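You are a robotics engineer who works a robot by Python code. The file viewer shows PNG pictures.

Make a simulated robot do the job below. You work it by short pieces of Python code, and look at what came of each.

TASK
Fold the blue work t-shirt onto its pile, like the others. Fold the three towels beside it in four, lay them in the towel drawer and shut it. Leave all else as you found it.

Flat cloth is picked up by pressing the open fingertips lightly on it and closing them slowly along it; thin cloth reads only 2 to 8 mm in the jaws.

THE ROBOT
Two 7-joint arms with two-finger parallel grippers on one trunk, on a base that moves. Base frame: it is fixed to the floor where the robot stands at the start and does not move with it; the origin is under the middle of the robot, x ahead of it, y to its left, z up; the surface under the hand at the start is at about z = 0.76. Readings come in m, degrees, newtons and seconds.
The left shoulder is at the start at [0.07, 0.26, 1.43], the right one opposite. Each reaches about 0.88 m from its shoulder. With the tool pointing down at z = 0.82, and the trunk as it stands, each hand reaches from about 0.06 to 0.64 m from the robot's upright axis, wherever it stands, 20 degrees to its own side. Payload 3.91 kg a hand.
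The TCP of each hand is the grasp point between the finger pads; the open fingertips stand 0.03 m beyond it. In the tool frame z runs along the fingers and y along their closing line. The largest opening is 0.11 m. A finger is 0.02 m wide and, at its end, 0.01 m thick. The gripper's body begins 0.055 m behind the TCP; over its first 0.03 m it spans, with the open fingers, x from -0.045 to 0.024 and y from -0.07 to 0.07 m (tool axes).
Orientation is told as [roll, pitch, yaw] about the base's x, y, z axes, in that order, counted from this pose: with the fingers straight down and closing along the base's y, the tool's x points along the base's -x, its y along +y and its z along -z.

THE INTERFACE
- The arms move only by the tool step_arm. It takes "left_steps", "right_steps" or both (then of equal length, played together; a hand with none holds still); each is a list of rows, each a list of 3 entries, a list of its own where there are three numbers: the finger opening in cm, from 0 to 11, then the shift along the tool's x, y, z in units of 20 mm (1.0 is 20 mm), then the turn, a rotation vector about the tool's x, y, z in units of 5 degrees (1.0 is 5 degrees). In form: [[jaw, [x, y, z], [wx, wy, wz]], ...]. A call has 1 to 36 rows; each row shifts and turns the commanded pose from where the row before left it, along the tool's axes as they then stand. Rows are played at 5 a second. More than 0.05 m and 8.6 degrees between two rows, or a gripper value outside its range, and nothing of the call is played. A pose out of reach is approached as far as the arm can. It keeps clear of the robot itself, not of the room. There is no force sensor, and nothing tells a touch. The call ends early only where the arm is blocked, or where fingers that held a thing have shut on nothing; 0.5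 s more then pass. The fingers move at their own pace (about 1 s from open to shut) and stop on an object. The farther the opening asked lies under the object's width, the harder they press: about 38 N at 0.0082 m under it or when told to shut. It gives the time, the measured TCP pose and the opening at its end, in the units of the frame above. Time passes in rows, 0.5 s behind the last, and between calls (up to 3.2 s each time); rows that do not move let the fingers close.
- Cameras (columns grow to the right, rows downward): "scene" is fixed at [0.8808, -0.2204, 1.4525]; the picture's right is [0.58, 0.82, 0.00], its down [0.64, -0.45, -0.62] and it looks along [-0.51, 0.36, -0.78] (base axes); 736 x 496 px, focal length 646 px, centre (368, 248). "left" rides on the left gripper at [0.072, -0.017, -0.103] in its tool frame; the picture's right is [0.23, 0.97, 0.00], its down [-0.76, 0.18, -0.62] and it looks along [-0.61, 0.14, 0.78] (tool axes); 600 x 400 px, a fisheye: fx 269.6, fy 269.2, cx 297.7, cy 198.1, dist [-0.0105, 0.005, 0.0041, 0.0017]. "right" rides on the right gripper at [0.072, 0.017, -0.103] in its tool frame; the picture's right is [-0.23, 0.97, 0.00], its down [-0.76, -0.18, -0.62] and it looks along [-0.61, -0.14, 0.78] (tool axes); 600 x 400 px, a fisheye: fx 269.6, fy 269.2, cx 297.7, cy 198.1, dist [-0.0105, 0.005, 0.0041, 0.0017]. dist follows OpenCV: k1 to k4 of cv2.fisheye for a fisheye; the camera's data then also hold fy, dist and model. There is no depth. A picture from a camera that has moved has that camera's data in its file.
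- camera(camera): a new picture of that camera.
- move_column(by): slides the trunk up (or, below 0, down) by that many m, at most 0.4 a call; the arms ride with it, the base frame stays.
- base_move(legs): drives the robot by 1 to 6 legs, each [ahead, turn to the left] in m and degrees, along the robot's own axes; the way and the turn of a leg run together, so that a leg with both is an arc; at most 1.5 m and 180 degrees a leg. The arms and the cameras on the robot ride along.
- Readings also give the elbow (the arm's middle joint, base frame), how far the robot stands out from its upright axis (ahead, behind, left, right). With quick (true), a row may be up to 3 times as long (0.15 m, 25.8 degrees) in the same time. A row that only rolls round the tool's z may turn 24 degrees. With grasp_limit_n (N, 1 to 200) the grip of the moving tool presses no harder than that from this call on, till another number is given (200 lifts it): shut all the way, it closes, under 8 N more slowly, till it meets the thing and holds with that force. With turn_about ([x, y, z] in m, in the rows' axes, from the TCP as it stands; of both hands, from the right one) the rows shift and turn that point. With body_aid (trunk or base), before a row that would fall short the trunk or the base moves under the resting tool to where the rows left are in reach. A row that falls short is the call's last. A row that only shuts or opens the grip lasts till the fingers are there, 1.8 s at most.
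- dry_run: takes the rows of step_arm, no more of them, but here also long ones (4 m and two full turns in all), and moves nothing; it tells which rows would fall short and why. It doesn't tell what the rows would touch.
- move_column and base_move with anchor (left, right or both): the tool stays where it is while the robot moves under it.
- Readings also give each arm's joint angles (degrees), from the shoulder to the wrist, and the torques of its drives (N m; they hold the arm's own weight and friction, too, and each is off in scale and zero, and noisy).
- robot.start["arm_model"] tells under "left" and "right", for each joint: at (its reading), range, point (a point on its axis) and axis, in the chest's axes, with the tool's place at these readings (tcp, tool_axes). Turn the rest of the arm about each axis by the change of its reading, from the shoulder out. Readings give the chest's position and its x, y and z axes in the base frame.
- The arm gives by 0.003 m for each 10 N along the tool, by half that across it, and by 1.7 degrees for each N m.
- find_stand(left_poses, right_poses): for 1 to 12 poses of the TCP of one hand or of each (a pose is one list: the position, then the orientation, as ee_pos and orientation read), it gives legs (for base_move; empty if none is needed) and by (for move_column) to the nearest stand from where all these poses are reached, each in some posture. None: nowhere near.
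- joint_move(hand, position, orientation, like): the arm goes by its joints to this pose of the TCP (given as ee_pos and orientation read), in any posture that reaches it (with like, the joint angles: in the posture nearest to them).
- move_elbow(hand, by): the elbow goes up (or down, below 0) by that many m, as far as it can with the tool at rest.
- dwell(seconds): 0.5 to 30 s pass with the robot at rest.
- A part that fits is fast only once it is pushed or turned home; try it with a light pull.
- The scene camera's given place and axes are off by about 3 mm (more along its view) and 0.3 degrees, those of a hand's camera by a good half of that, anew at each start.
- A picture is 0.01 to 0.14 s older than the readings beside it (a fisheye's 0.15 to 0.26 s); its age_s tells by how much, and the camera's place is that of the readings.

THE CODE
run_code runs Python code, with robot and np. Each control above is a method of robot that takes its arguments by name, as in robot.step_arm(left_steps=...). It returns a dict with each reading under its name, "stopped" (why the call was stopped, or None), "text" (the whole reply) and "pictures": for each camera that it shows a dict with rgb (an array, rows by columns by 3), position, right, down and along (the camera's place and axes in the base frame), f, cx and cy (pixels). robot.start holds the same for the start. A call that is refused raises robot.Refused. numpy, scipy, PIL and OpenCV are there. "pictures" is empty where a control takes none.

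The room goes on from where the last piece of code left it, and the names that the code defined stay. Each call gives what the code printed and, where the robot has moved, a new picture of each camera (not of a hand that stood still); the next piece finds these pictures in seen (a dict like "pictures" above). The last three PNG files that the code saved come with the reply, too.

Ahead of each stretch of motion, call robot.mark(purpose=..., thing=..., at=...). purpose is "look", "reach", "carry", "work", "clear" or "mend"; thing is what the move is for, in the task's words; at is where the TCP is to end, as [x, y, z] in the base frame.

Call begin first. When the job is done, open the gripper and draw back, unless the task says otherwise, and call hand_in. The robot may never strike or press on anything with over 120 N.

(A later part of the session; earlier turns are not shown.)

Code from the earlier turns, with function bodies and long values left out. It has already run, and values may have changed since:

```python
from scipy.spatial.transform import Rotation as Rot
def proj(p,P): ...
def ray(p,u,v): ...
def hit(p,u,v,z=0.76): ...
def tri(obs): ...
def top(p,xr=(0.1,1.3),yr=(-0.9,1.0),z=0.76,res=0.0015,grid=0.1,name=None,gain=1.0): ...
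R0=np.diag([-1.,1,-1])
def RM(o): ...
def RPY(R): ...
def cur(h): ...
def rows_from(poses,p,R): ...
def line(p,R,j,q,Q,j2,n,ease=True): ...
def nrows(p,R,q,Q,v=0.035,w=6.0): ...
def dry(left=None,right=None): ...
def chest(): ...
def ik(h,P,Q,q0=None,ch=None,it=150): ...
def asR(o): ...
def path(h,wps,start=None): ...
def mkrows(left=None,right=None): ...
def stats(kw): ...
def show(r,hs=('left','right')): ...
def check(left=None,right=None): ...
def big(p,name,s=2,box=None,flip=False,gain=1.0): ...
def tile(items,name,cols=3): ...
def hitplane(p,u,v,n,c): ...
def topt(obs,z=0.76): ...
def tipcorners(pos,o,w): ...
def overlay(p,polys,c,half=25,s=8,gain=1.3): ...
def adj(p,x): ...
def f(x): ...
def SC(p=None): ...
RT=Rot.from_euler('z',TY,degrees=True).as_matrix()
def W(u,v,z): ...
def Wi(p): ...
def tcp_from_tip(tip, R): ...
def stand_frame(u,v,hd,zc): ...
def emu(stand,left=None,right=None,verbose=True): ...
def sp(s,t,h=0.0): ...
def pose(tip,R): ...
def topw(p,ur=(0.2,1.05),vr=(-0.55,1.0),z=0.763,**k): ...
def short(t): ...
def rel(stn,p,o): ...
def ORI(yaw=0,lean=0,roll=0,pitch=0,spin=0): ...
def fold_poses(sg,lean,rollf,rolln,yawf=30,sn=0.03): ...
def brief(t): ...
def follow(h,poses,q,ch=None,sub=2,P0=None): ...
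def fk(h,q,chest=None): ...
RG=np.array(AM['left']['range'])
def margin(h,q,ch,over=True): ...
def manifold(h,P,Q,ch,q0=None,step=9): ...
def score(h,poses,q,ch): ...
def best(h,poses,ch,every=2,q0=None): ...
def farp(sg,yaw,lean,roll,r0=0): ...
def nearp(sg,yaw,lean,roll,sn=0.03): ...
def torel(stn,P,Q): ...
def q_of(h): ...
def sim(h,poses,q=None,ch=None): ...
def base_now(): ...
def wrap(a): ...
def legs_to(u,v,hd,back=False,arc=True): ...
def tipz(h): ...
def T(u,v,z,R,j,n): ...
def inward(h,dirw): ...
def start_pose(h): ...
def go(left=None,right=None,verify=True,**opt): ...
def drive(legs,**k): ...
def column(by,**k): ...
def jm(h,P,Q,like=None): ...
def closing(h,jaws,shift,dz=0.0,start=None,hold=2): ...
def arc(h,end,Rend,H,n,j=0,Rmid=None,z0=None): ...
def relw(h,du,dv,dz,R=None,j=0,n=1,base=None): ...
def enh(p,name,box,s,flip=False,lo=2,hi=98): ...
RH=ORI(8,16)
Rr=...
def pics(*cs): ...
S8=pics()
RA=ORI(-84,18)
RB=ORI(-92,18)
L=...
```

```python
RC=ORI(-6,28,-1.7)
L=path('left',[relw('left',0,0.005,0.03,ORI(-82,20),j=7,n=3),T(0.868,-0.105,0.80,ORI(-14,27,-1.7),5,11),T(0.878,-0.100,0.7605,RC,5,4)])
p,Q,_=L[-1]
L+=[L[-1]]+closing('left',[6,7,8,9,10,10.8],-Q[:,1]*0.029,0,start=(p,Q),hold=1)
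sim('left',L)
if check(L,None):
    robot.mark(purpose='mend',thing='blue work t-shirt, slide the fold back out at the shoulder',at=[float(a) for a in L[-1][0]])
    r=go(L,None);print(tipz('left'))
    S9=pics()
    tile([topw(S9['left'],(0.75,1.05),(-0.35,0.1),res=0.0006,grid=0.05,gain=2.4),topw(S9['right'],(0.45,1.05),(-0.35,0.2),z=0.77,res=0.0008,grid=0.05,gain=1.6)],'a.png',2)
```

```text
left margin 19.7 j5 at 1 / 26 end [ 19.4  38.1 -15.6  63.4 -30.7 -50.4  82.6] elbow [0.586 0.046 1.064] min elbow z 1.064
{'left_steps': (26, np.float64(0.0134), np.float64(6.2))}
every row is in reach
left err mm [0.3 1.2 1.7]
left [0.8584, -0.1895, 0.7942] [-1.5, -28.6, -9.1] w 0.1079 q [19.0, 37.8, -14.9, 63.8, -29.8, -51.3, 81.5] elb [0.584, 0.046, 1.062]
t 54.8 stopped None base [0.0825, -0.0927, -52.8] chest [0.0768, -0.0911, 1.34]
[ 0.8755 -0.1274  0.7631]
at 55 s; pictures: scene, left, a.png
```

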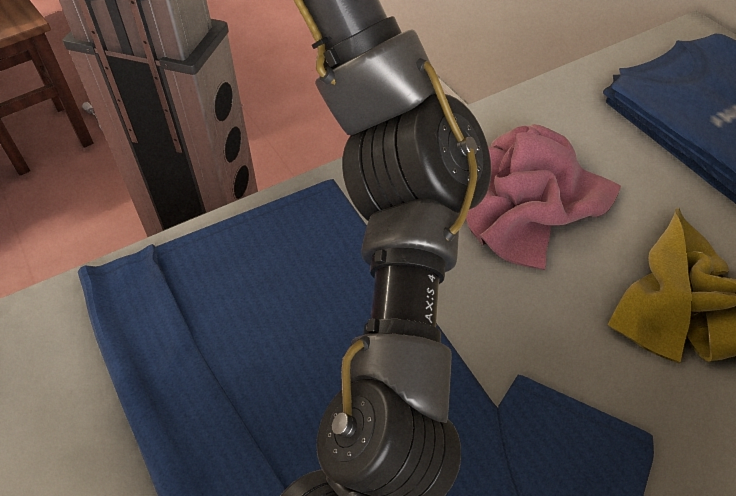

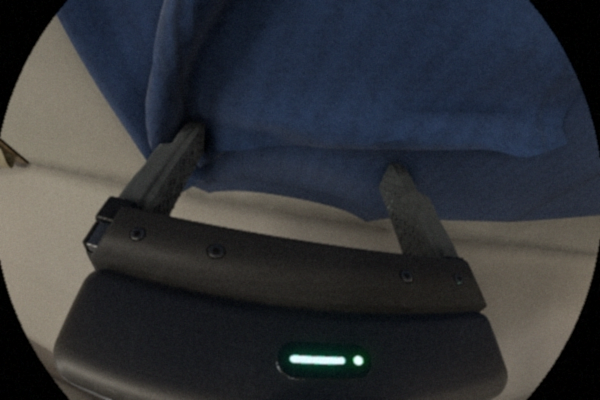

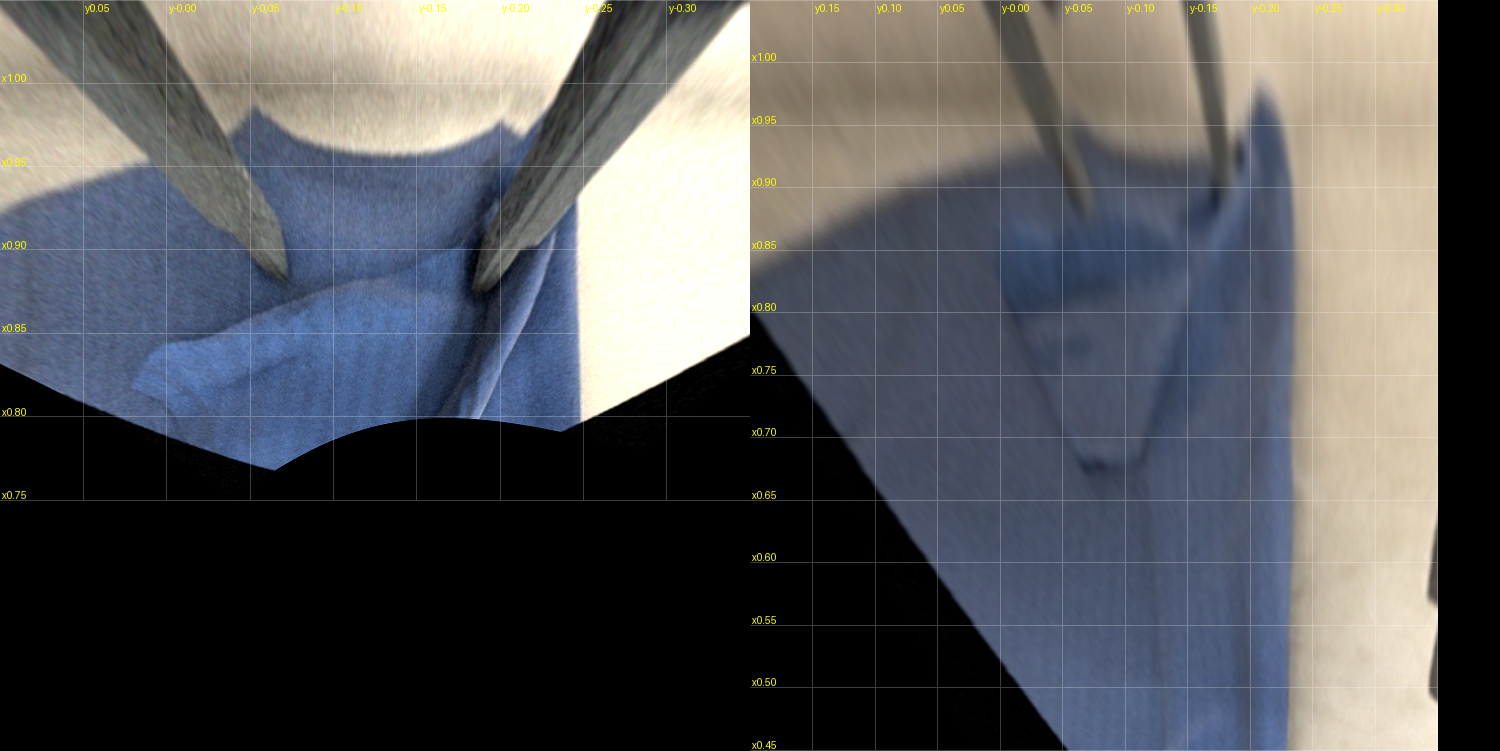

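```python
u0,v0,h0,zc=base_now()
stnB=stand_frame(u0,v0,46,1.34)
RFb=ORI(28,32);RNb=ORI(-8,20)
Fp=[T(0.80,0.225,0.762,RFb,0,1)[:2],T(0.795,0.03,0.88,ORI(28,32,15),0,1)[:2],T(0.785,-0.155,0.778,ORI(28,32,30),0,1)[:2]]
Np=[T(0.31,0.13,0.762,RNb,0,1)[:2],T(0.31,0.06,0.81,ORI(-8,20,12),0,1)[:2],T(0.305,-0.015,0.774,ORI(-8,20,25),0,1)[:2]]
for h,pre,PP in(('right',(Fp[0][0]+[0,0,0.07]-0.02*Fp[0][1][:,2],Fp[0][1]),Fp),('left',(Np[0][0]+[0,0,0.06],Np[0][1]),Np)):
    for q in manifold(h,pre[0],pre[1],stnB)[::3]:
        m,k,i,out=score(h,PP,q,stnB);print(h,q,round(m,1),k,i,out[1][0],out[-1][0])
```

```text
right [ 47.8 -21.7  46.2  58.2  44.4 -37.5 -63.1] -3.6 j2 1 [ 36.7 -19.6  63.2  97.7  23.  -76.3 -65.7] [ 46.1   4.4 120.3  80.6  -2.2 -92.7 -89.1]
right [ 41.5 -16.7  28.2  58.5  43.5 -46.8 -47.4] -2.3 j2 1 [ 32.2 -18.3  60.3  98.3   7.5 -77.1 -47.8] [ 45.8   4.8 124.2  79.8 -19.2 -92.6 -75.9]
right [ 36.8 -10.4  12.4  59.9  38.5 -55.4 -29.8] -0.4 j2 1 [ 28.7 -16.4  58.6  98.3  -7.6 -77.1 -31. ] [ 44.6   5.9 127.9  77.6 -38.3 -92.3 -60.4]
right [ 33.8  -3.6   0.1  62.   28.8 -62.  -10.4] 2.9 j2 1 [ 25.2 -13.1  56.3  97.7 -23.6 -76.3 -12.5] [ 40.2   8.2 129.7  71.2 -65.8 -89.9 -34.6]
right [ 32.6   2.8  -8.6  63.8  15.5 -65.9   9.8] 2.6 j5 2 [ 20.8  -7.   50.8  96.3 -40.7 -73.6  10.9] [ 17.9   9.1  93.7  65.5 -81.4 -56.7  10.4]
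right [ 33.2   8.6 -15.4  64.5   0.3 -67.1  30.2] 17.8 j5 2 [ 14.    6.5  35.3  94.9 -53.3 -65.7  42.2] [ -0.5  16.4  57.7  71.1 -66.2 -27.2  32.5]
right [ 35.7  13.9 -22.6  63.9 -14.8 -66.   50.4] 25.8 j4 0 [  9.2  26.   11.5  95.2 -50.6 -54.   69.7] [-13.5  30.2  28.1  76.6 -44.2  -8.   53.7]
right [ 40.1  18.7 -32.2  62.1 -28.  -62.4  70.2] 24.6 j4 0 [ 11.7  43.4 -12.6  96.3 -41.2 -45.1  89.2] [-19.   47.4  -0.9  80.  -17.2   1.6  75.8]
right [  75.1   22.3 -113.3   59.4  -40.4  -24.9  144.8] 19.3 j3 2 [  75.5   59.8 -121.1   98.3   -8.3  -33.6  131.2] [  43.1   65.7 -127.7   76.4   44.8   -8.3  125.2]
right [ 48.8  23.6 -50.9  59.5 -39.9 -53.7  94.8] 22.3 j4 0 [ 26.   57.5 -45.3  97.3 -29.4 -38.7 106.3] [ -5.5  64.8 -46.6  80.2  14.3   2.1 100.3]
right [ 67.5  25.  -93.8  58.4 -43.8 -33.4 130.7] 19.0 j4 0 [ 60.7  62.6 -98.6  98.1 -14.8 -34.5 123.9] [  31.    68.2 -106.9   77.7   37.3   -4.5  118.8]
right [ 64.8  25.5 -87.3  58.2 -44.3 -36.4 126. ] 19.2 j4 0 [ 55.8  62.8 -91.3  98.  -16.7 -34.9 121.6] [ 26.4  68.6 -99.5  78.1  34.8  -3.4 116.7]
left [ -8.3 -15.6 -13.6 109.8 -80.9 -93.2  36. ] 5.6 j2 2 [ 12.4   2.7 -71.  106.5 -45.6 -95.4  61.1] [  19.8  -10.4  -98.2   87.3  -41.6 -102.    80.7]
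left [ -8.9  -9.7 -21.8 111.9 -59.2 -91.   23.9] 6.4 j2 2 [ 14.9   4.6 -77.  107.5 -30.6 -94.6  52.4] [  21.8   -9.6 -102.8   88.8  -27.8 -101.3   71.6]
left [ -8.9  -5.  -29.6 113.2 -37.4 -89.9  10.8] 6.5 j2 2 [ 17.8   5.8 -83.9 108.1 -13.5 -94.1  42.5] [  23.8   -9.5 -108.3   89.8  -12.  -100.9   61.4]
left [ -7.9  -1.3 -37.6 114.  -15.5 -89.4  -2.2] 5.8 j2 2 [ 21.2   6.1 -92.2 108.2   6.8 -94.1  30.8] [  26.   -10.2 -114.9   90.     6.8 -100.8   49.3]
left [ -5.7   1.4 -45.8 114.1   6.4 -89.3 -15.2] 3.8 j2 2 [  25.2    4.8 -101.4  107.5   29.7  -94.6   17.6] [  27.9  -12.2 -122.4   88.8   28.3 -101.3   35.5]
left [ -2.5   3.1 -54.  113.6  28.3 -89.6 -28.3] -0.1 j2 2 [  29.8    1.  -112.3  105.4   57.6  -96.3    1.4] [  29.2  -16.1 -131.2   85.4   53.9 -103.    18.4]
left [  9.1   3.4 -73.1 110.   78.8 -92.9 -57.8] -14.0 elbcol 2 [-19.3 -22.  -54.5 102.2  83.  -52.6 -98. ] [-20.5 -22.  -70.8  79.1  80.6 -35.7 -73. ]
left [  5.1   3.6 -67.4 111.4  64.4 -91.4 -49.8] -14.0 elbcol 2 [-19.3 -22.  -54.5 102.2  83.  -52.6 -98. ] [-20.5 -22.  -70.8  79.1  80.6 -35.7 -73. ]
at 55 s; pictures: none, as the robot has not moved
```

```python
def margin(h,q,ch,over=True):
    c,C=ch
    p,R,pts,_=fk(h,q)
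    m={f'j{i+1}':min(q[i]-RG[i,0],RG[i,1]-q[i]) for i in range(7)}
    m['j2']=q[1]+16;m['j4']=min(q[3]-12,144-q[3])
    m['cam']=q[5]-np.interp(q[6],[-52,-41,-19,-4,18],[-115,-112,-104,-102.5,-115])
    for nm,x in(('elb',pts[3]),('wr',pts[5]),('tcp',p),('camp',p+R@[0.075,0,-0.103])):
        dx=max(x[0]+0.03,-0.22-x[0],0);dy=max(abs(x[1])-0.11,0);m[nm+'col']=(np.hypot(dx,dy)-(0.07 if nm!='camp' else 0.04))*200
    e=C@pts[3]+c
    if over and Wi(e)[0]>0.18:m['elbz']=(e[2]-0.85)*200
    k=min(m,key=m.get);return m[k],k
Rh=torel(stnB,Fp[0][0]+[0,0,0.09]-0.03*Fp[0][1][:,2],Fp[0][1]);Lh=torel(stnB,Np[0][0]+[0,0,0.06],Np[0][1])
print(Wi(Rh[0]),Wi(Lh[0]))
L=path('left',[relw('left',0,0,0.035,j=10.8,n=3),T(0.76,-0.08,0.87,ORI(-10,26),6,5),T(0.66,-0.02,0.92,ORI(-12,24),2.3,5)])
Rr=path('right',[(Rh[0],Rh[1],2.3,13)])
ql=sim('left',L);qr=sim('right',Rr);sim('right',Fp,qr,stnB)
if check(L,Rr):
    robot.mark(purpose='clear',thing='blue work t-shirt',at=[float(a) for a in L[-1][0]])
    r=go(L,Rr)
    S10=pics()
    tile([topw(S10['scene'],(0.2,1.0),(-0.35,0.35),res=0.001,grid=0.05,gain=2.0),topw(S10['left'],(0.55,1.05),(-0.35,0.3),res=0.0007,grid=0.05,gain=2.2)],'a.png',2)
```

```text
[ 0.3278 -0.8026  0.9086] [ 0.2808 -0.3273  0.8539]
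left margin -6.0 reach at 12 / 13 end [  8.5  72.  -29.1 132.4 -83.  -50.2 171. ] elbow [0.637 0.19  1.215] min elbow z 1.039
right margin 21.3 j2 at 10 / 13 end [ 32.1   5.3 -11.6  70.4  12.4 -72.2  15.1] elbow [ 0.027 -0.502  1.037] min elbow z 0.976
right margin 6.3 j5 at 2 / 3 end [ 11.8  10.4  81.9  67.  -77.7 -46.6  17.6] elbow [ 0.427 -0.259  0.982] min elbow z 0.982
{'left_steps': (13, np.float64(0.0359), np.float64(1.0)), 'right_steps': (13, np.float64(0.0365), np.float64(3.6))}
every row is in reach
left err mm [ 0.9  1.5 -3.3]
right err mm [-0.3 -0.6 -0.2]
left [0.6547, -0.0659, 0.9482] [-0.5, -24.0, -16.2] w 0.0224 q [10.1, 72.1, -31.3, 132.9, -83.7, -50.7, 172.8] elb [0.639, 0.187, 1.214]
right [0.2678, -0.8251, 0.9084] [-0.1, -31.9, -70.7] w 0.0236 q [32.1, 5.4, -11.5, 70.6, 12.3, -72.5, 15.1] elb [0.027, -0.503, 1.036]
t 57.9 stopped None base [0.0825, -0.0927, -52.8] chest [0.0782, -0.0911, 1.3394]
at 58 s; pictures: scene, right, left, a.png
```

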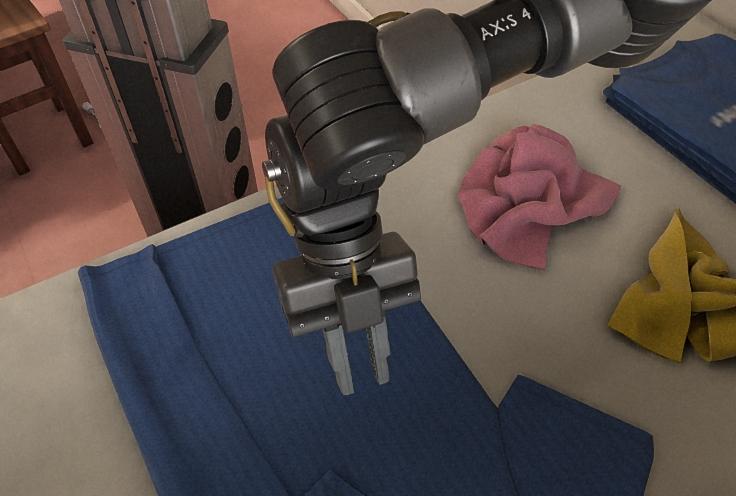

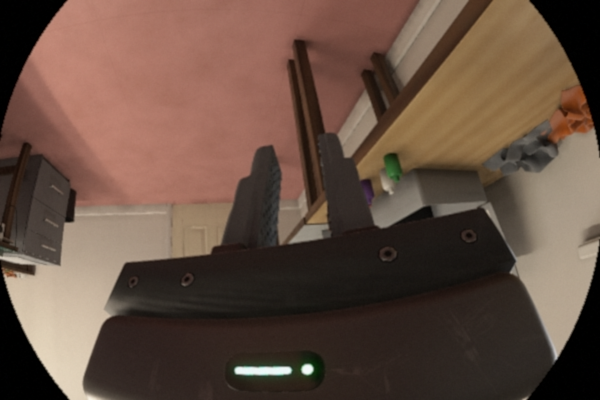

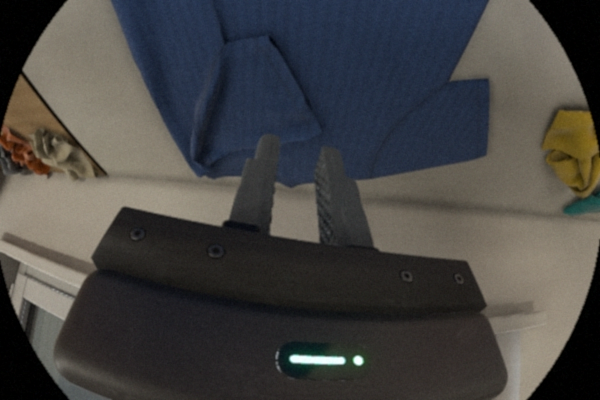

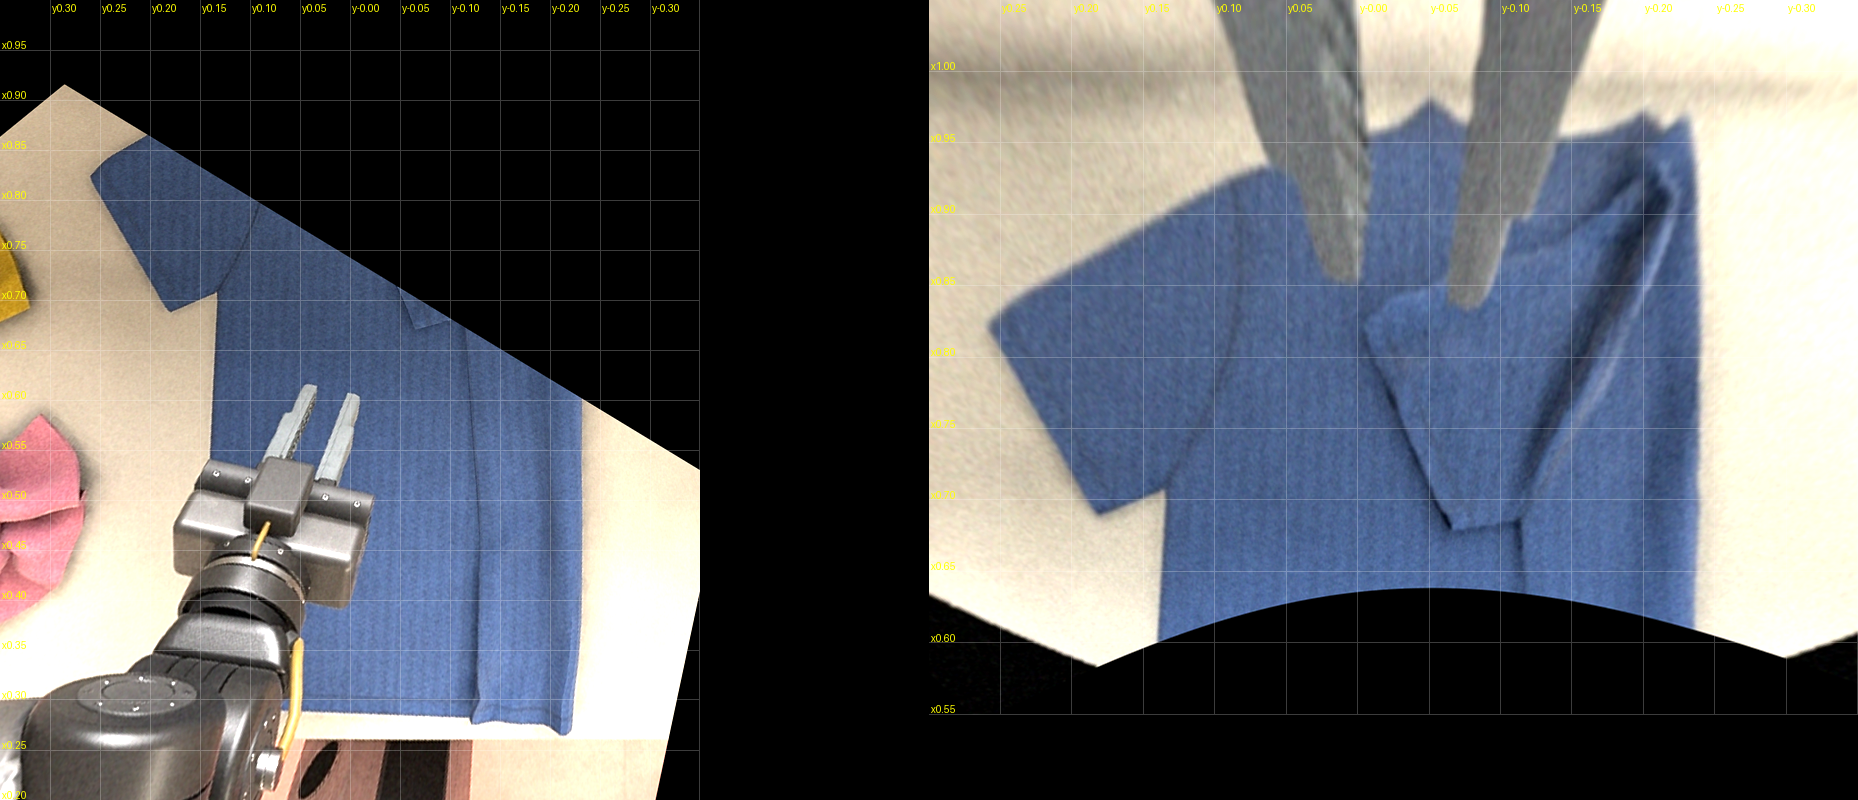

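```python
Lh=torel(stnB,Np[0][0]+[0,0,0.085],ORI(-8,26))
print(manifold('left',Lh[0],Lh[1],chest())[::3])
robot.mark(purpose='reach',thing='blue work t-shirt, left hem corner',at=[float(a) for a in Np[0][0]])
jm('left',Lh[0],Lh[1],[-9,-5,-30,116,-37,-90,11])
print(brief(emu(stnB,[Np[0]]+Np,[Fp[0]]+Fp,False)))
drive([[0,46-base_now()[2]]])
S11=pics()
tile([topw(S11['left'],(0.24,0.48),(0.0,0.3),res=0.0005,grid=0.02,gain=1.8),topw(S11['right'],(0.70,0.94),(0.08,0.38),res=0.0005,grid=0.02,gain=1.5)],'a.png',2)
big(S10['right'],'b.png',5,box=(0,100,200,330),flip=True,gain=1.8)
```

```text
[array([-11.9, -19.3,  -8.1, 116.2, -82.2, -90.1,  29.5]), array([-12.8, -12.6, -17. , 117.7, -60.5, -88.2,  18.4]), array([-12.9,  -7.4, -25.3, 118.7, -38.6, -87.2,   6.1]), array([-11.9,  -3.1, -33.6, 119.3, -16.7, -86.8,  -6.4]), array([ -9.6,   0.3, -42.2, 119.4,   5.2, -86.7, -18.9]), array([ -6.1,   2.5, -50.8, 119.1,  27.1, -86.9, -31.3]), array([ -1.5,   3.8, -59.4, 118.3,  48.9, -87.6, -43.8]), array([  4.3,   4.2, -68. , 117.1,  70.6, -88.9, -55.7])]
left [0.2567, -0.3471, 0.8773] [0.2, -25.9, -106.8] w 0.0224 q [-12.4, -7.2, -24.9, 118.4, -41.9, -87.1, 9.2] elb [0.247, 0.016, 0.969]
t 61.6 stopped None base [0.0825, -0.0927, -52.8] chest [0.0776, -0.0917, 1.3403]
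L r4 e robot's body 0.014
legs [[0, np.float64(94.48433235287372)]] -> base(table frame) [ 0.085 -0.086 46.428  1.34 ] stopped None
at 66 s; pictures: scene, right, left, a.png, b.png
```

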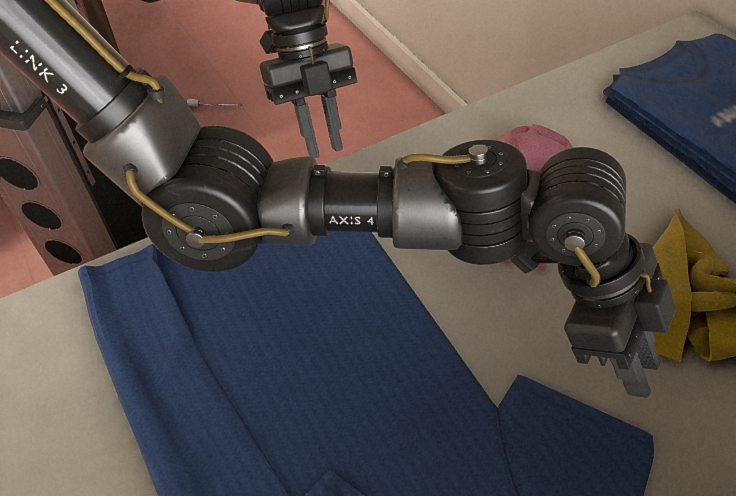

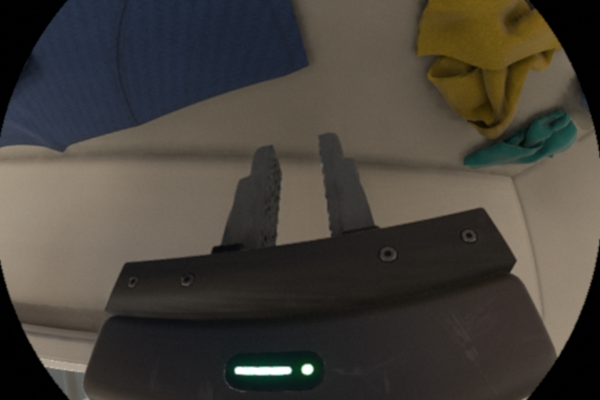

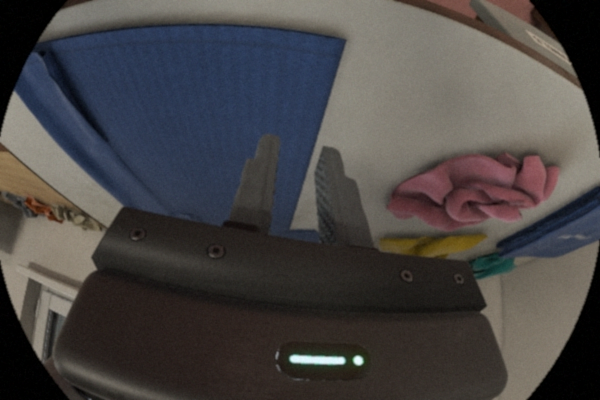

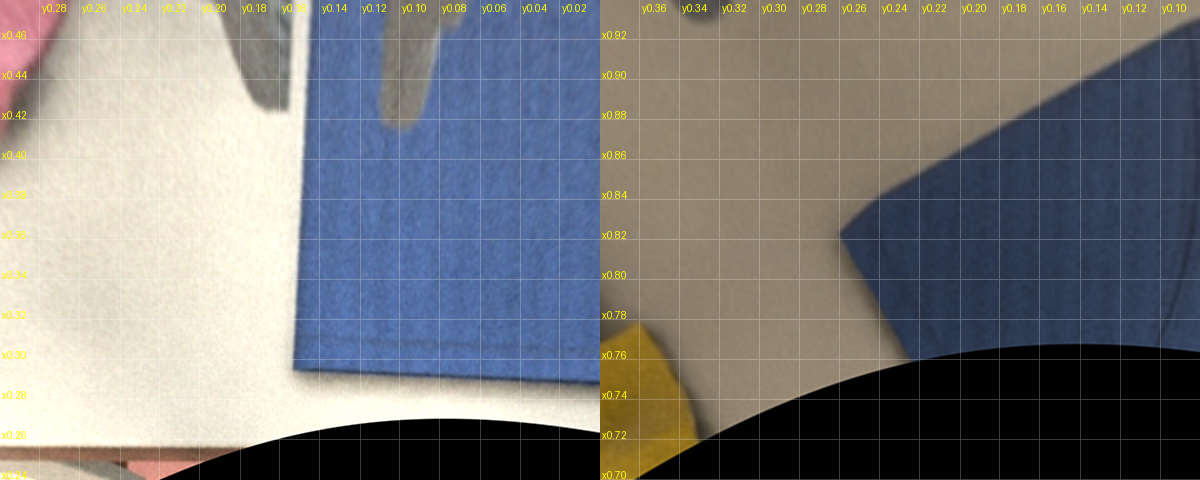

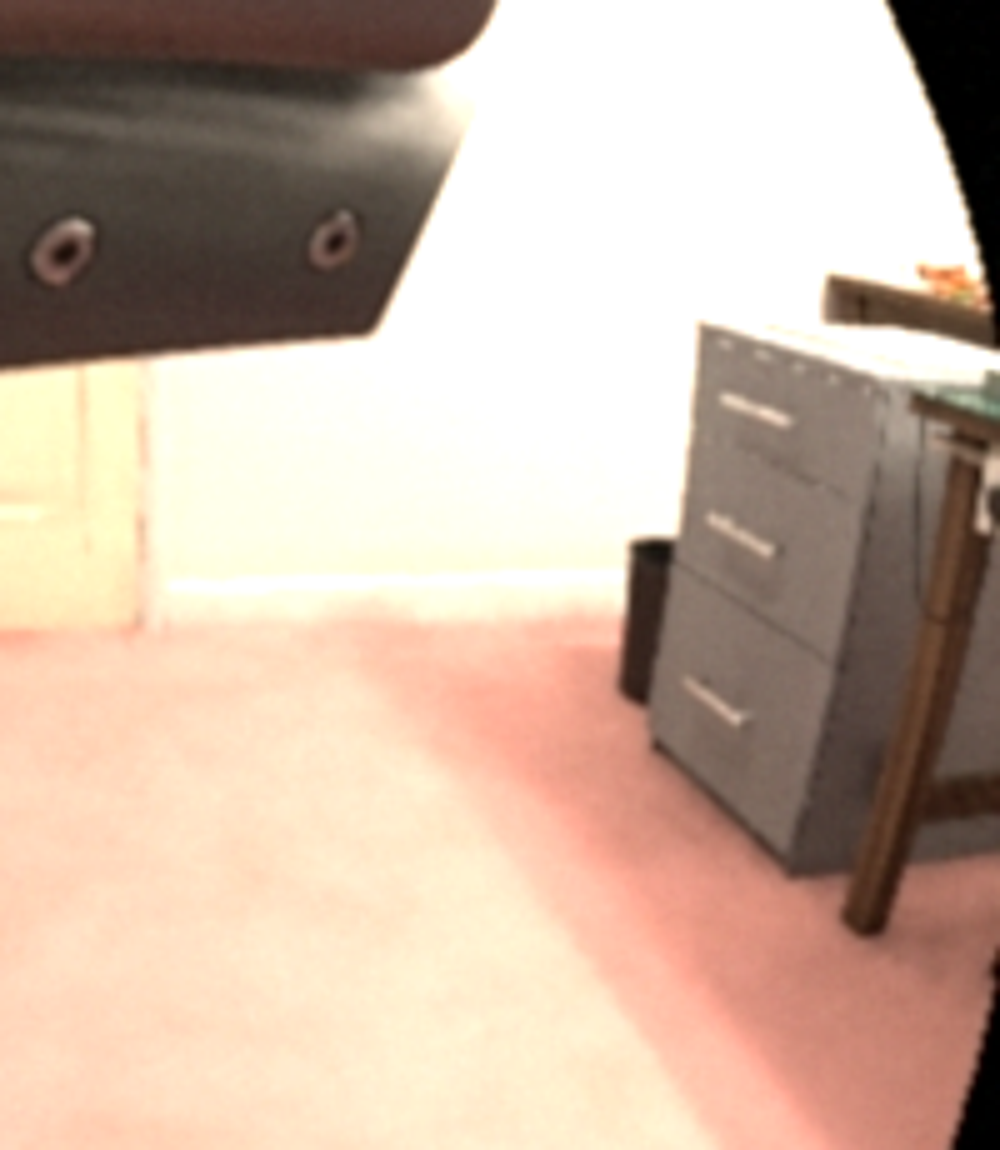

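```python
big(S11['left'],'a.png',8,box=(450,0,600,110),flip=True,gain=1.8)
big(S10['right'],'b.png',2.5,flip=True,gain=1.1)
p=S11['left']
for uv in((472,3),(530,30),(570,60),(545,42)):print(uv,ray(p,*uv),Wi(hit(p,*uv,0.0)),Wi(hit(p,*uv,0.7)))
print(Wi(p['position']))
p=S10['right']
for uv in((42,156),(69,181),(27,143),(172,205),(100,206)):print(uv,Wi(hit(p,*uv,0.0)))
```

```text
(472, 3) [ 0.2343  0.4706 -0.8507] [0.4179 0.6658 0.    ] [0.254  0.2655 0.7   ]
(530, 30) [ 0.2117  0.6389 -0.7396] [0.4067 0.9573 0.    ] [0.2511 0.3396 0.7   ]
(570, 60) [ 0.2062  0.7474 -0.6316] [0.4224 1.2591 0.    ] [0.2551 0.4162 0.7   ]
(545, 42) [ 0.2139  0.6821 -0.6994] [0.4174 1.0629 0.    ] [0.2539 0.3664 0.7   ]
[0.1982 0.1292 0.9384]
(42, 156) [-1.1808 -2.1624  0.    ]
(69, 181) [-1.1859 -2.604   0.    ]
(27, 143) [-1.1945 -1.9756  0.    ]
(172, 205) [-0.3397 -3.2867  0.    ]
(100, 206) [-1.1724 -3.2401  0.    ]
at 66 s; pictures: a.png, b.png
```

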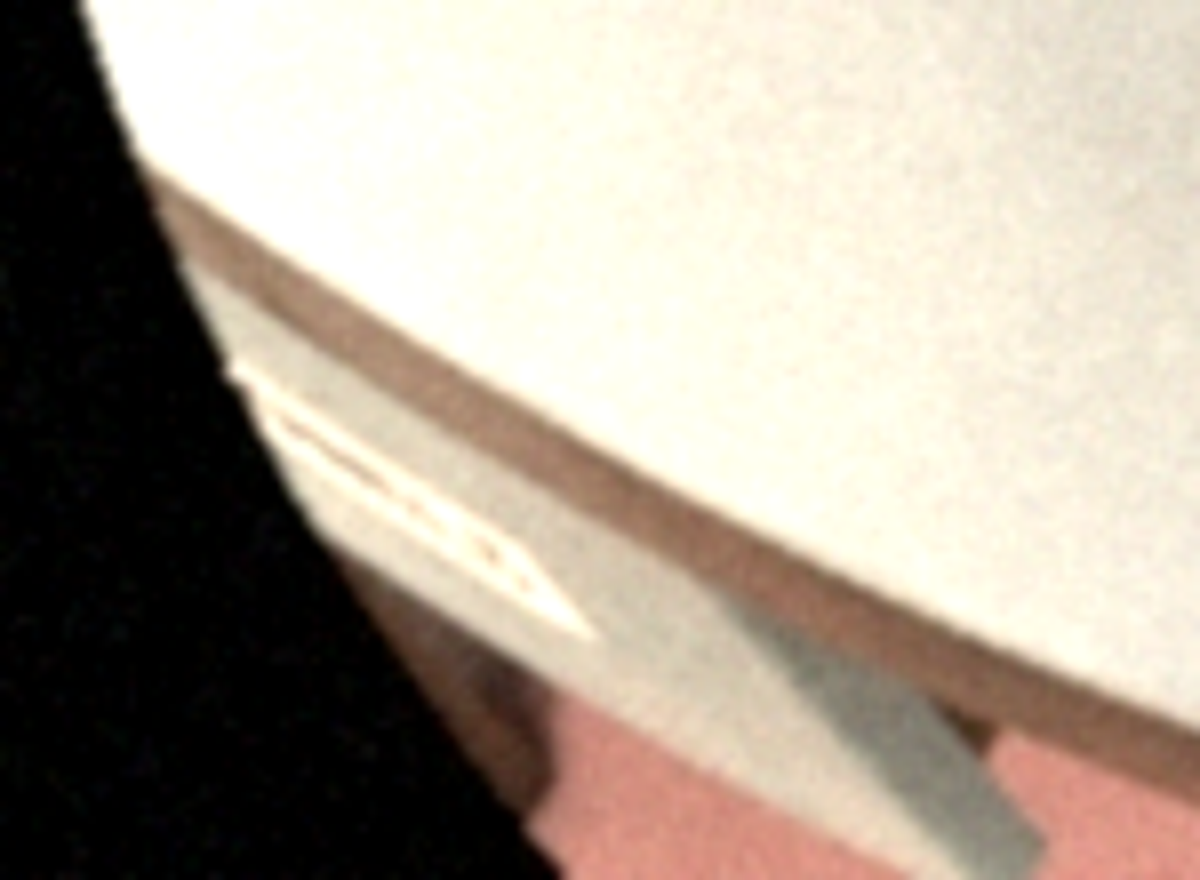

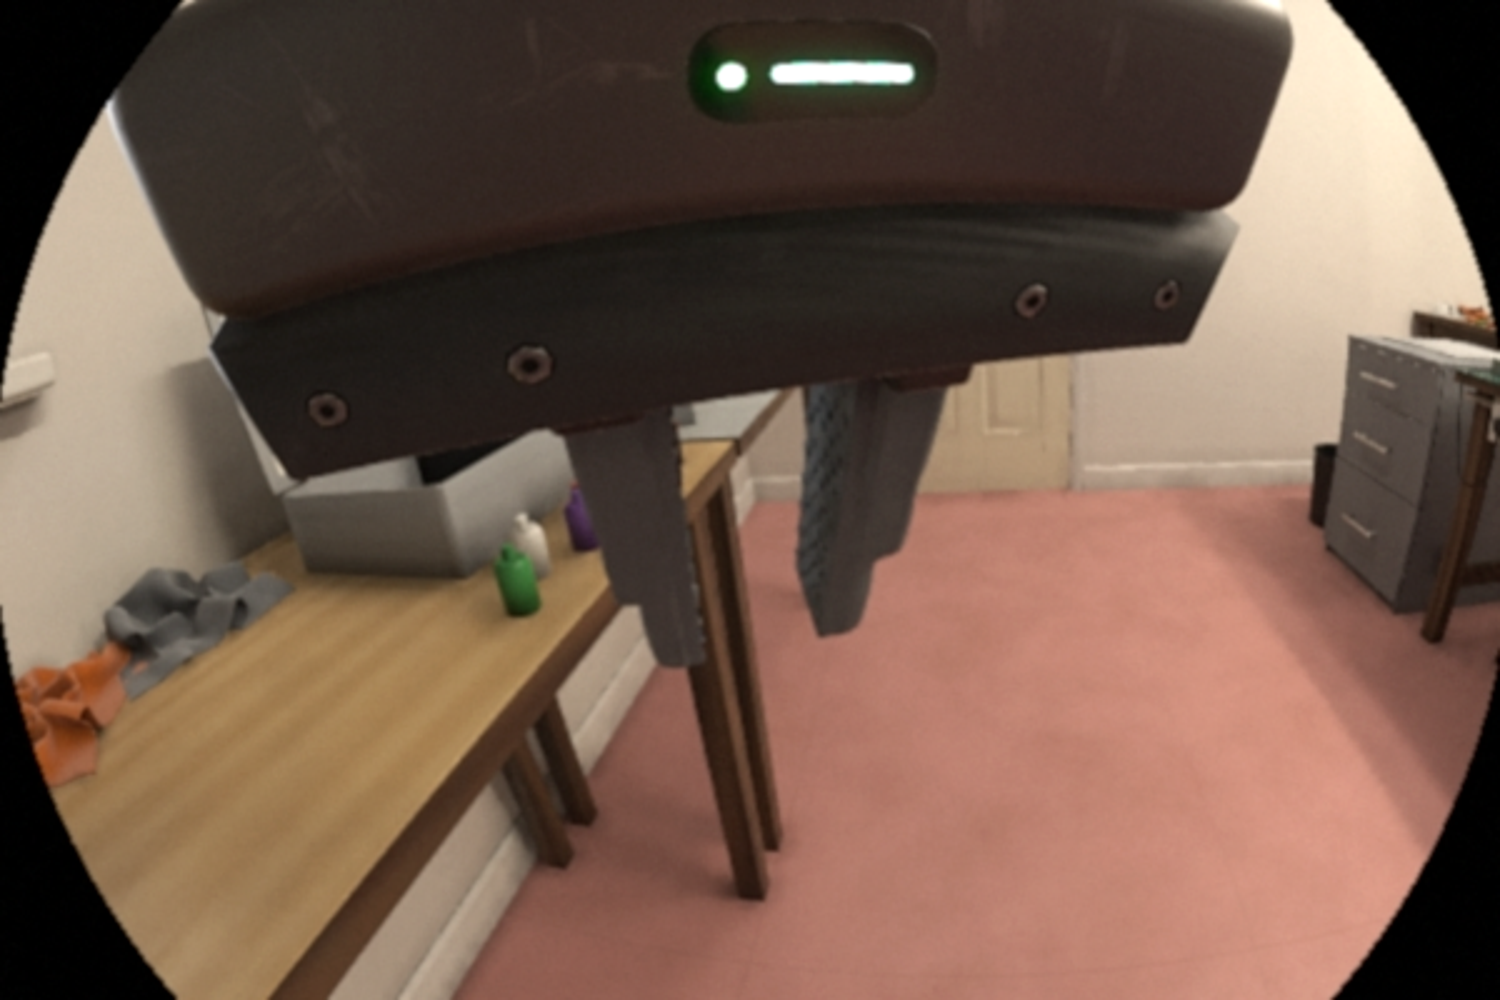

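```python
def OR2(yaw=0,lean=0,tilt=0,spin=0):
    E=lambda a,d:Rot.from_euler(a,d,degrees=True).as_matrix()
    return RT@E('z',yaw)@E('x',tilt)@E('y',-lean)@E('z',spin)@R0
RF=OR2(30,32);RN=OR2(-5,20)
Rr=path('right',[T(0.795,0.226,0.785,RF,2.4,6),T(0.800,0.2275,0.7585,RF,2.4,3)])
L=path('left',[T(0.312,0.135,0.785,RN,2.4,6),T(0.313,0.135,0.7585,RN,2.4,3)])
J=[2.4,1.8,1.2,0.6,0]
Rr+=closing('right',J,-RF[:,1]*0.012,0,start=Rr[-1][:2]);L+=closing('left',J,-RN[:,1]*0.012,0,start=L[-1][:2])
qr=sim('right',Rr);ql=sim('left',L)
Fp=[T(0.80,0.17,0.85,OR2(22,28,5),0,1)[:2],T(0.795,0.03,0.88,OR2(5,22,15),0,1)[:2],T(0.79,-0.155,0.78,OR2(-25,10,30),0,1)[:2]]
Np=[T(0.312,0.06,0.815,OR2(-5,20,10),0,1)[:2],T(0.309,-0.015,0.774,OR2(-5,20,20),0,1)[:2]]
sim('right',Fp,qr);sim('left',Np,ql)
print(emu(chest(),[a[:2] for a in L]+Np,[a[:2] for a in Rr]+Fp,False))
```

```text
right margin 18.7 j2 at 8 / 16 end [ 36.7   3.7  -7.4  39.3   5.9 -45.4  16.9] elbow [ 0.504 -0.084  1.056] min elbow z 1.036
left margin 10.0 elbcol at 0 / 16 end [  1.8   7.7 -50.3 102.4 -27.  -76.1  27.5] elbow [-0.039  0.189  0.963] min elbow z 0.961
right margin 12.1 j2 at 2 / 3 end [ 30.2  -3.9  86.2  86.8  -7.6 -82.3  -4.7] elbow [ 0.451 -0.112  1.013] min elbow z 0.994
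left margin 8.5 j2 at 1 / 2 end [  25.2   -7.5 -108.6   92.6  -10.5  -97.    64.8] elbow [0.118 0.19  1.   ] min elbow z 0.98
every row is in reach
at 66 s; pictures: scene
```

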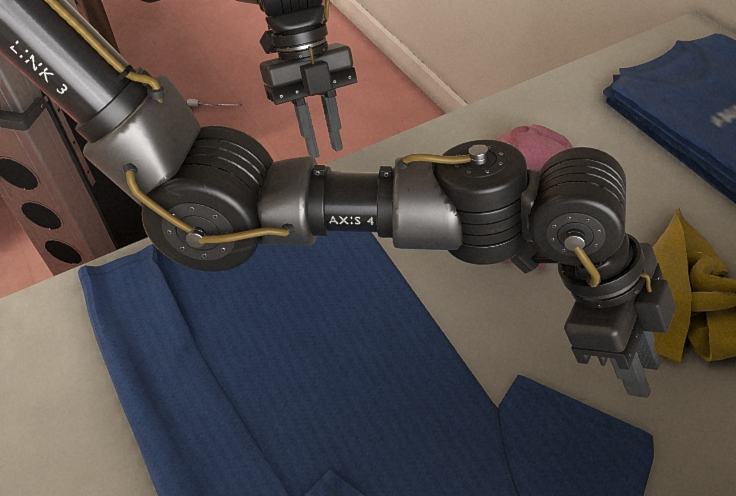

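```python
robot.mark(purpose='reach',thing='blue work t-shirt, left side',at=[float(a) for a in Rr[-1][0]])
r=go(L,Rr)
for h in('left','right'):print(tipz(h),r[h+'_gripper_width'],r[h+'_joint torques'])
```

```text
left err mm [0.  0.6 3.4]
right err mm [0.1 0.9 4.4]
left [0.3193, 0.1006, 0.7935] [0.1, -20.6, -9.2] w 0.003 q [1.5, 7.7, -49.9, 103.1, -26.5, -76.1, 26.7] elb [-0.041, 0.188, 0.963]
right [0.8132, 0.1552, 0.7936] [-0.1, -32.4, 25.9] w 0.0019 q [36.6, 3.7, -7.6, 40.1, 6.1, -45.8, 16.8] elb [0.504, -0.085, 1.055]
t 69.6 stopped None base [0.0819, -0.0909, 42.4] chest [0.0768, -0.0921, 1.3404]
[0.3123 0.1237 0.7619] 0.003 [2.9, -2.21, -0.92, 5.2, -0.16, -0.2, -0.02]
[0.8063 0.2181 0.7629] 0.0019 [16.29, 2.05, 2.74, 3.86, 0.33, -0.17, -0.19]
at 70 s; pictures: scene, right, left
```

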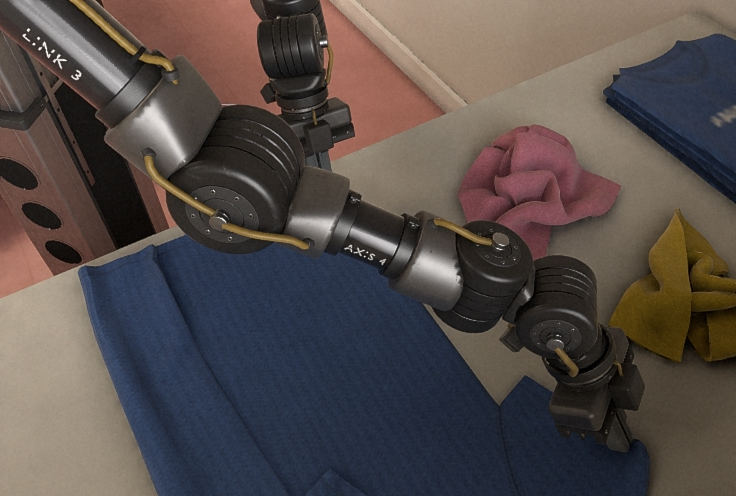

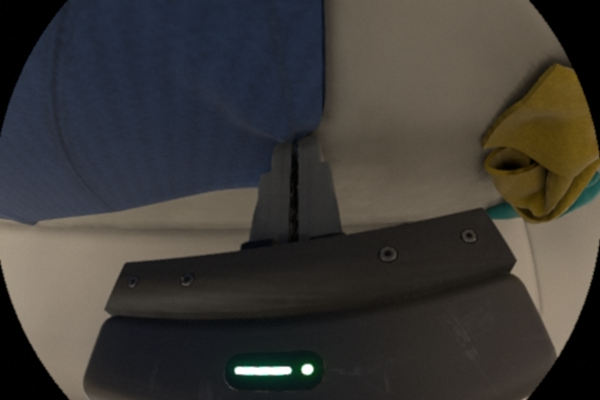

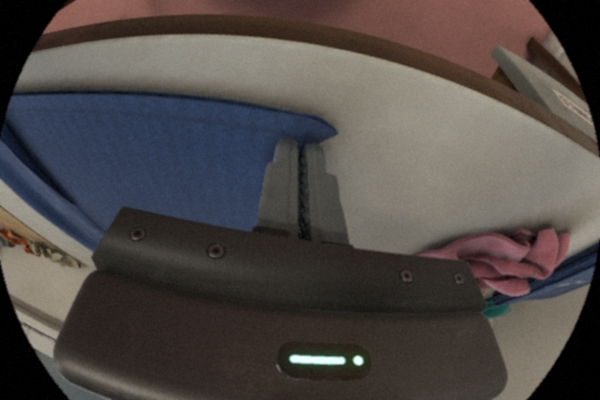

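```python
Rr=arc('right',(0.792,-0.152,0.783),OR2(-25,10,30),0.115,19,Rmid=OR2(5,22,15))
L=arc('left',(0.307,-0.016,0.774),OR2(-5,20,20),0.052,19)
if check(L,Rr):
    robot.mark(purpose='work',thing='blue work t-shirt, fold the left side in',at=[float(a) for a in Rr[-1][0]])
    r=go(L,Rr)
    S12=pics()
    tile([topw(S12['scene'],(0.2,1.0),(-0.35,0.35),res=0.001,grid=0.05,gain=2.0)],'a.png',1)
```

```text
{'left_steps': (19, np.float64(0.0125), np.float64(1.7)), 'right_steps': (19, np.float64(0.0317), np.float64(5.1))}
every row is in reach
left err mm [-0.2 -0.2  0.4]
right err mm [ 0.4 -0.2 -0.1]
left [0.3022, -0.0492, 0.8041] [21.2, -18.8, -16.3] w 0.003 q [25.7, -7.6, -110.8, 93.0, -4.8, -97.3, 61.3] elb [0.12, 0.191, 1.001]
right [0.7756, -0.2257, 0.81] [30.4, -8.7, -34.3] w 0.0019 q [31.0, -4.1, 84.9, 87.1, -0.6, -82.4, -10.3] elb [0.454, -0.1071, 1.016]
t 74.6 stopped None base [0.0819, -0.0909, 42.4] chest [0.0783, -0.092, 1.3403]
at 75 s; pictures: scene, right, left, a.png
```

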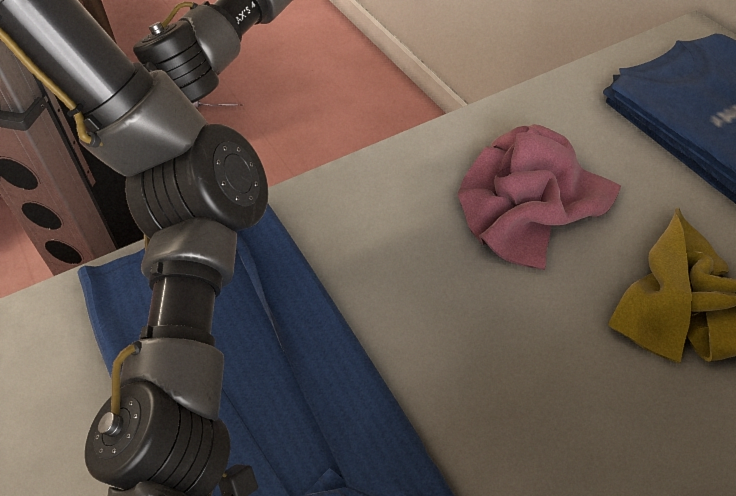

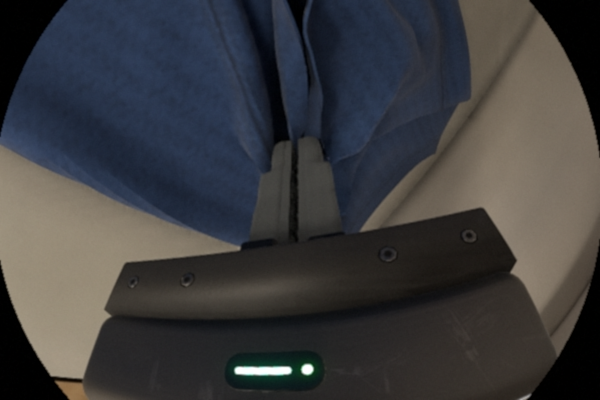

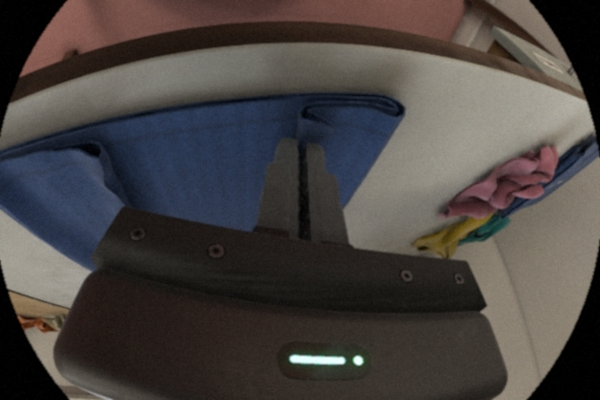

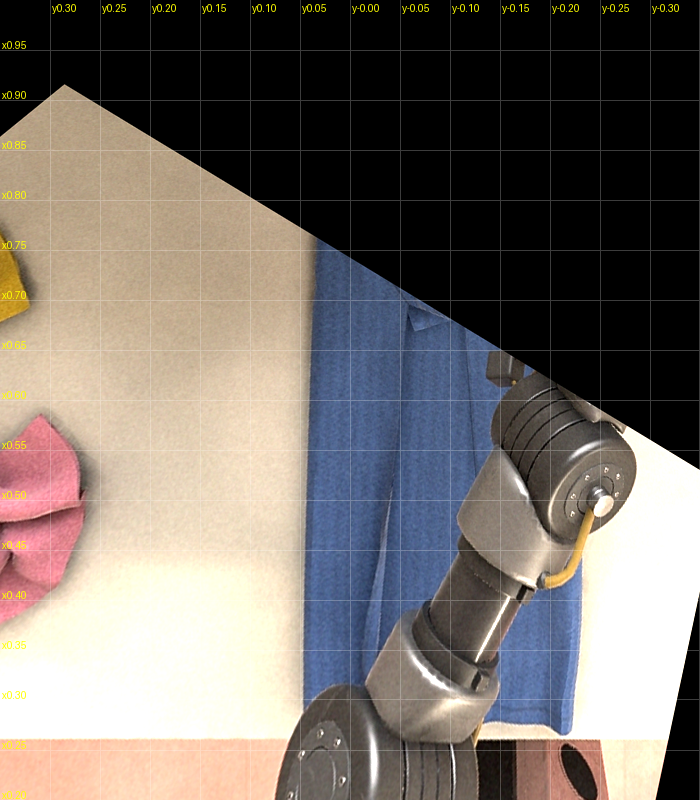

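```python
Rr=path('right',[relw('right',0,0,0,j=1.6,n=2),relw('right',-0.014,-0.024,0.003,j=1.6,n=3),relw('right',-0.03,-0.035,0.05,OR2(-18,14,20),j=3,n=3),T(0.66,-0.16,0.90,OR2(5,26,0),4,7)])
L=path('left',[relw('left',0,0,0,j=1.6,n=2),relw('left',0,-0.022,0.0,j=1.6,n=3),relw('left',0.0,-0.015,0.04,OR2(-5,20,12),j=3,n=3),T(0.32,0.16,0.86,OR2(-5,26,0),4,7)])
sim('left',L);sim('right',Rr)
if check(L,Rr):
    robot.mark(purpose='clear',thing='blue work t-shirt',at=[float(a) for a in Rr[-1][0]])
    r=go(L,Rr)
    S13=pics()
    tile([topw(S13['left'],(0.2,1.0),(-0.35,0.35),res=0.001,grid=0.05,gain=2.0),topw(S13['right'],(0.55,1.05),(-0.35,0.2),z=0.77,res=0.0006,grid=0.05,gain=1.8)],'a.png',2)
    enh(S13['right'],'b.png',(130,0,480,200),4,True)
```

```text
left margin 5.7 j2 at 4 / 15 end [-10.1  -4.2 -33.3 120.1  -1.8 -89.5 -19.1] elbow [-0.045  0.087  0.965] min elbow z 0.961
right margin 7.0 cam at 10 / 15 end [ -3.2  -8.1  43.8 130.6 -16.9 -96.9  12.6] elbow [ 0.284 -0.213  0.962] min elbow z 0.962
{'left_steps': (15, np.float64(0.0457), np.float64(2.7)), 'right_steps': (15, np.float64(0.0248), np.float64(4.4))}
left hand would fall short: row 3, 4, 5 (row 3: the arm would meet the robot's body; short by 0.006 m and 0.0 degrees; another posture of the arm reaches the last pose; with body_aid the robot looks for a place from which the rows are in reach)
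at 75 s; pictures: scene
```

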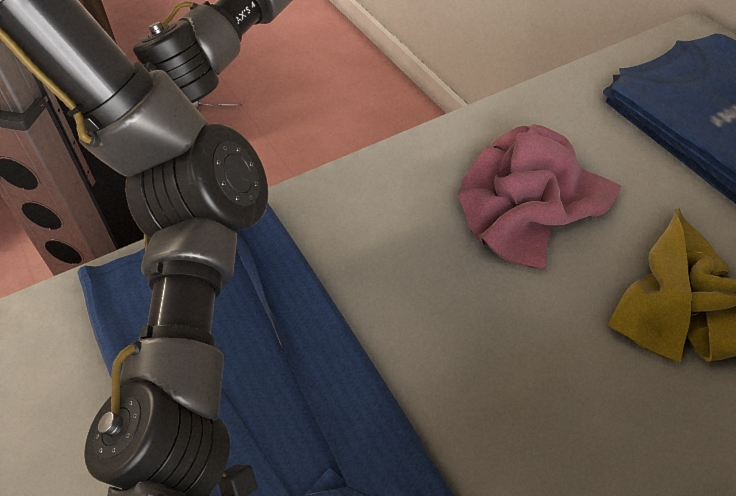

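```python
L=path('left',[relw('left',0,0,0,j=1.6,n=2),T(0.307,-0.038,0.774,OR2(-5,20,11),1.6,3),T(0.31,-0.03,0.815,OR2(-5,20,6),3,3),T(0.32,0.16,0.86,OR2(-5,26,0),4,7)])
if check(L,Rr):
    robot.mark(purpose='clear',thing='blue work t-shirt',at=[float(a) for a in Rr[-1][0]])
    r=go(L,Rr)
    S13=pics()
    tile([topw(S13['left'],(0.2,1.0),(-0.35,0.35),res=0.001,grid=0.05,gain=2.0),topw(S13['right'],(0.55,1.05),(-0.35,0.2),z=0.77,res=0.0006,grid=0.05,gain=1.8)],'a.png',2)
    enh(S13['right'],'b.png',(130,0,480,200),4,True)
```

```text
{'left_steps': (15, np.float64(0.0428), np.float64(3.0)), 'right_steps': (15, np.float64(0.0248), np.float64(4.4))}
every row is in reach
left err mm [ 0.1 -0.3 -0.1]
right err mm [-0.3 -0.5 -0.5]
left [0.3268, 0.1365, 0.8912] [0.2, -26.1, -9.2] w 0.0399 q [-10.4, -4.6, -32.1, 120.2, -5.8, -89.3, -16.4] elb [-0.044, 0.085, 0.966]
right [0.642, -0.2085, 0.9308] [0.0, -25.8, 0.5] w 0.0399 q [-2.8, -8.5, 44.5, 130.5, -18.1, -97.1, 13.2] elb [0.285, -0.21, 0.962]
t 79.4 stopped None base [0.0819, -0.0908, 42.4] chest [0.0781, -0.0922, 1.3403]
at 79 s; pictures: scene, right, left, a.png, b.png
```

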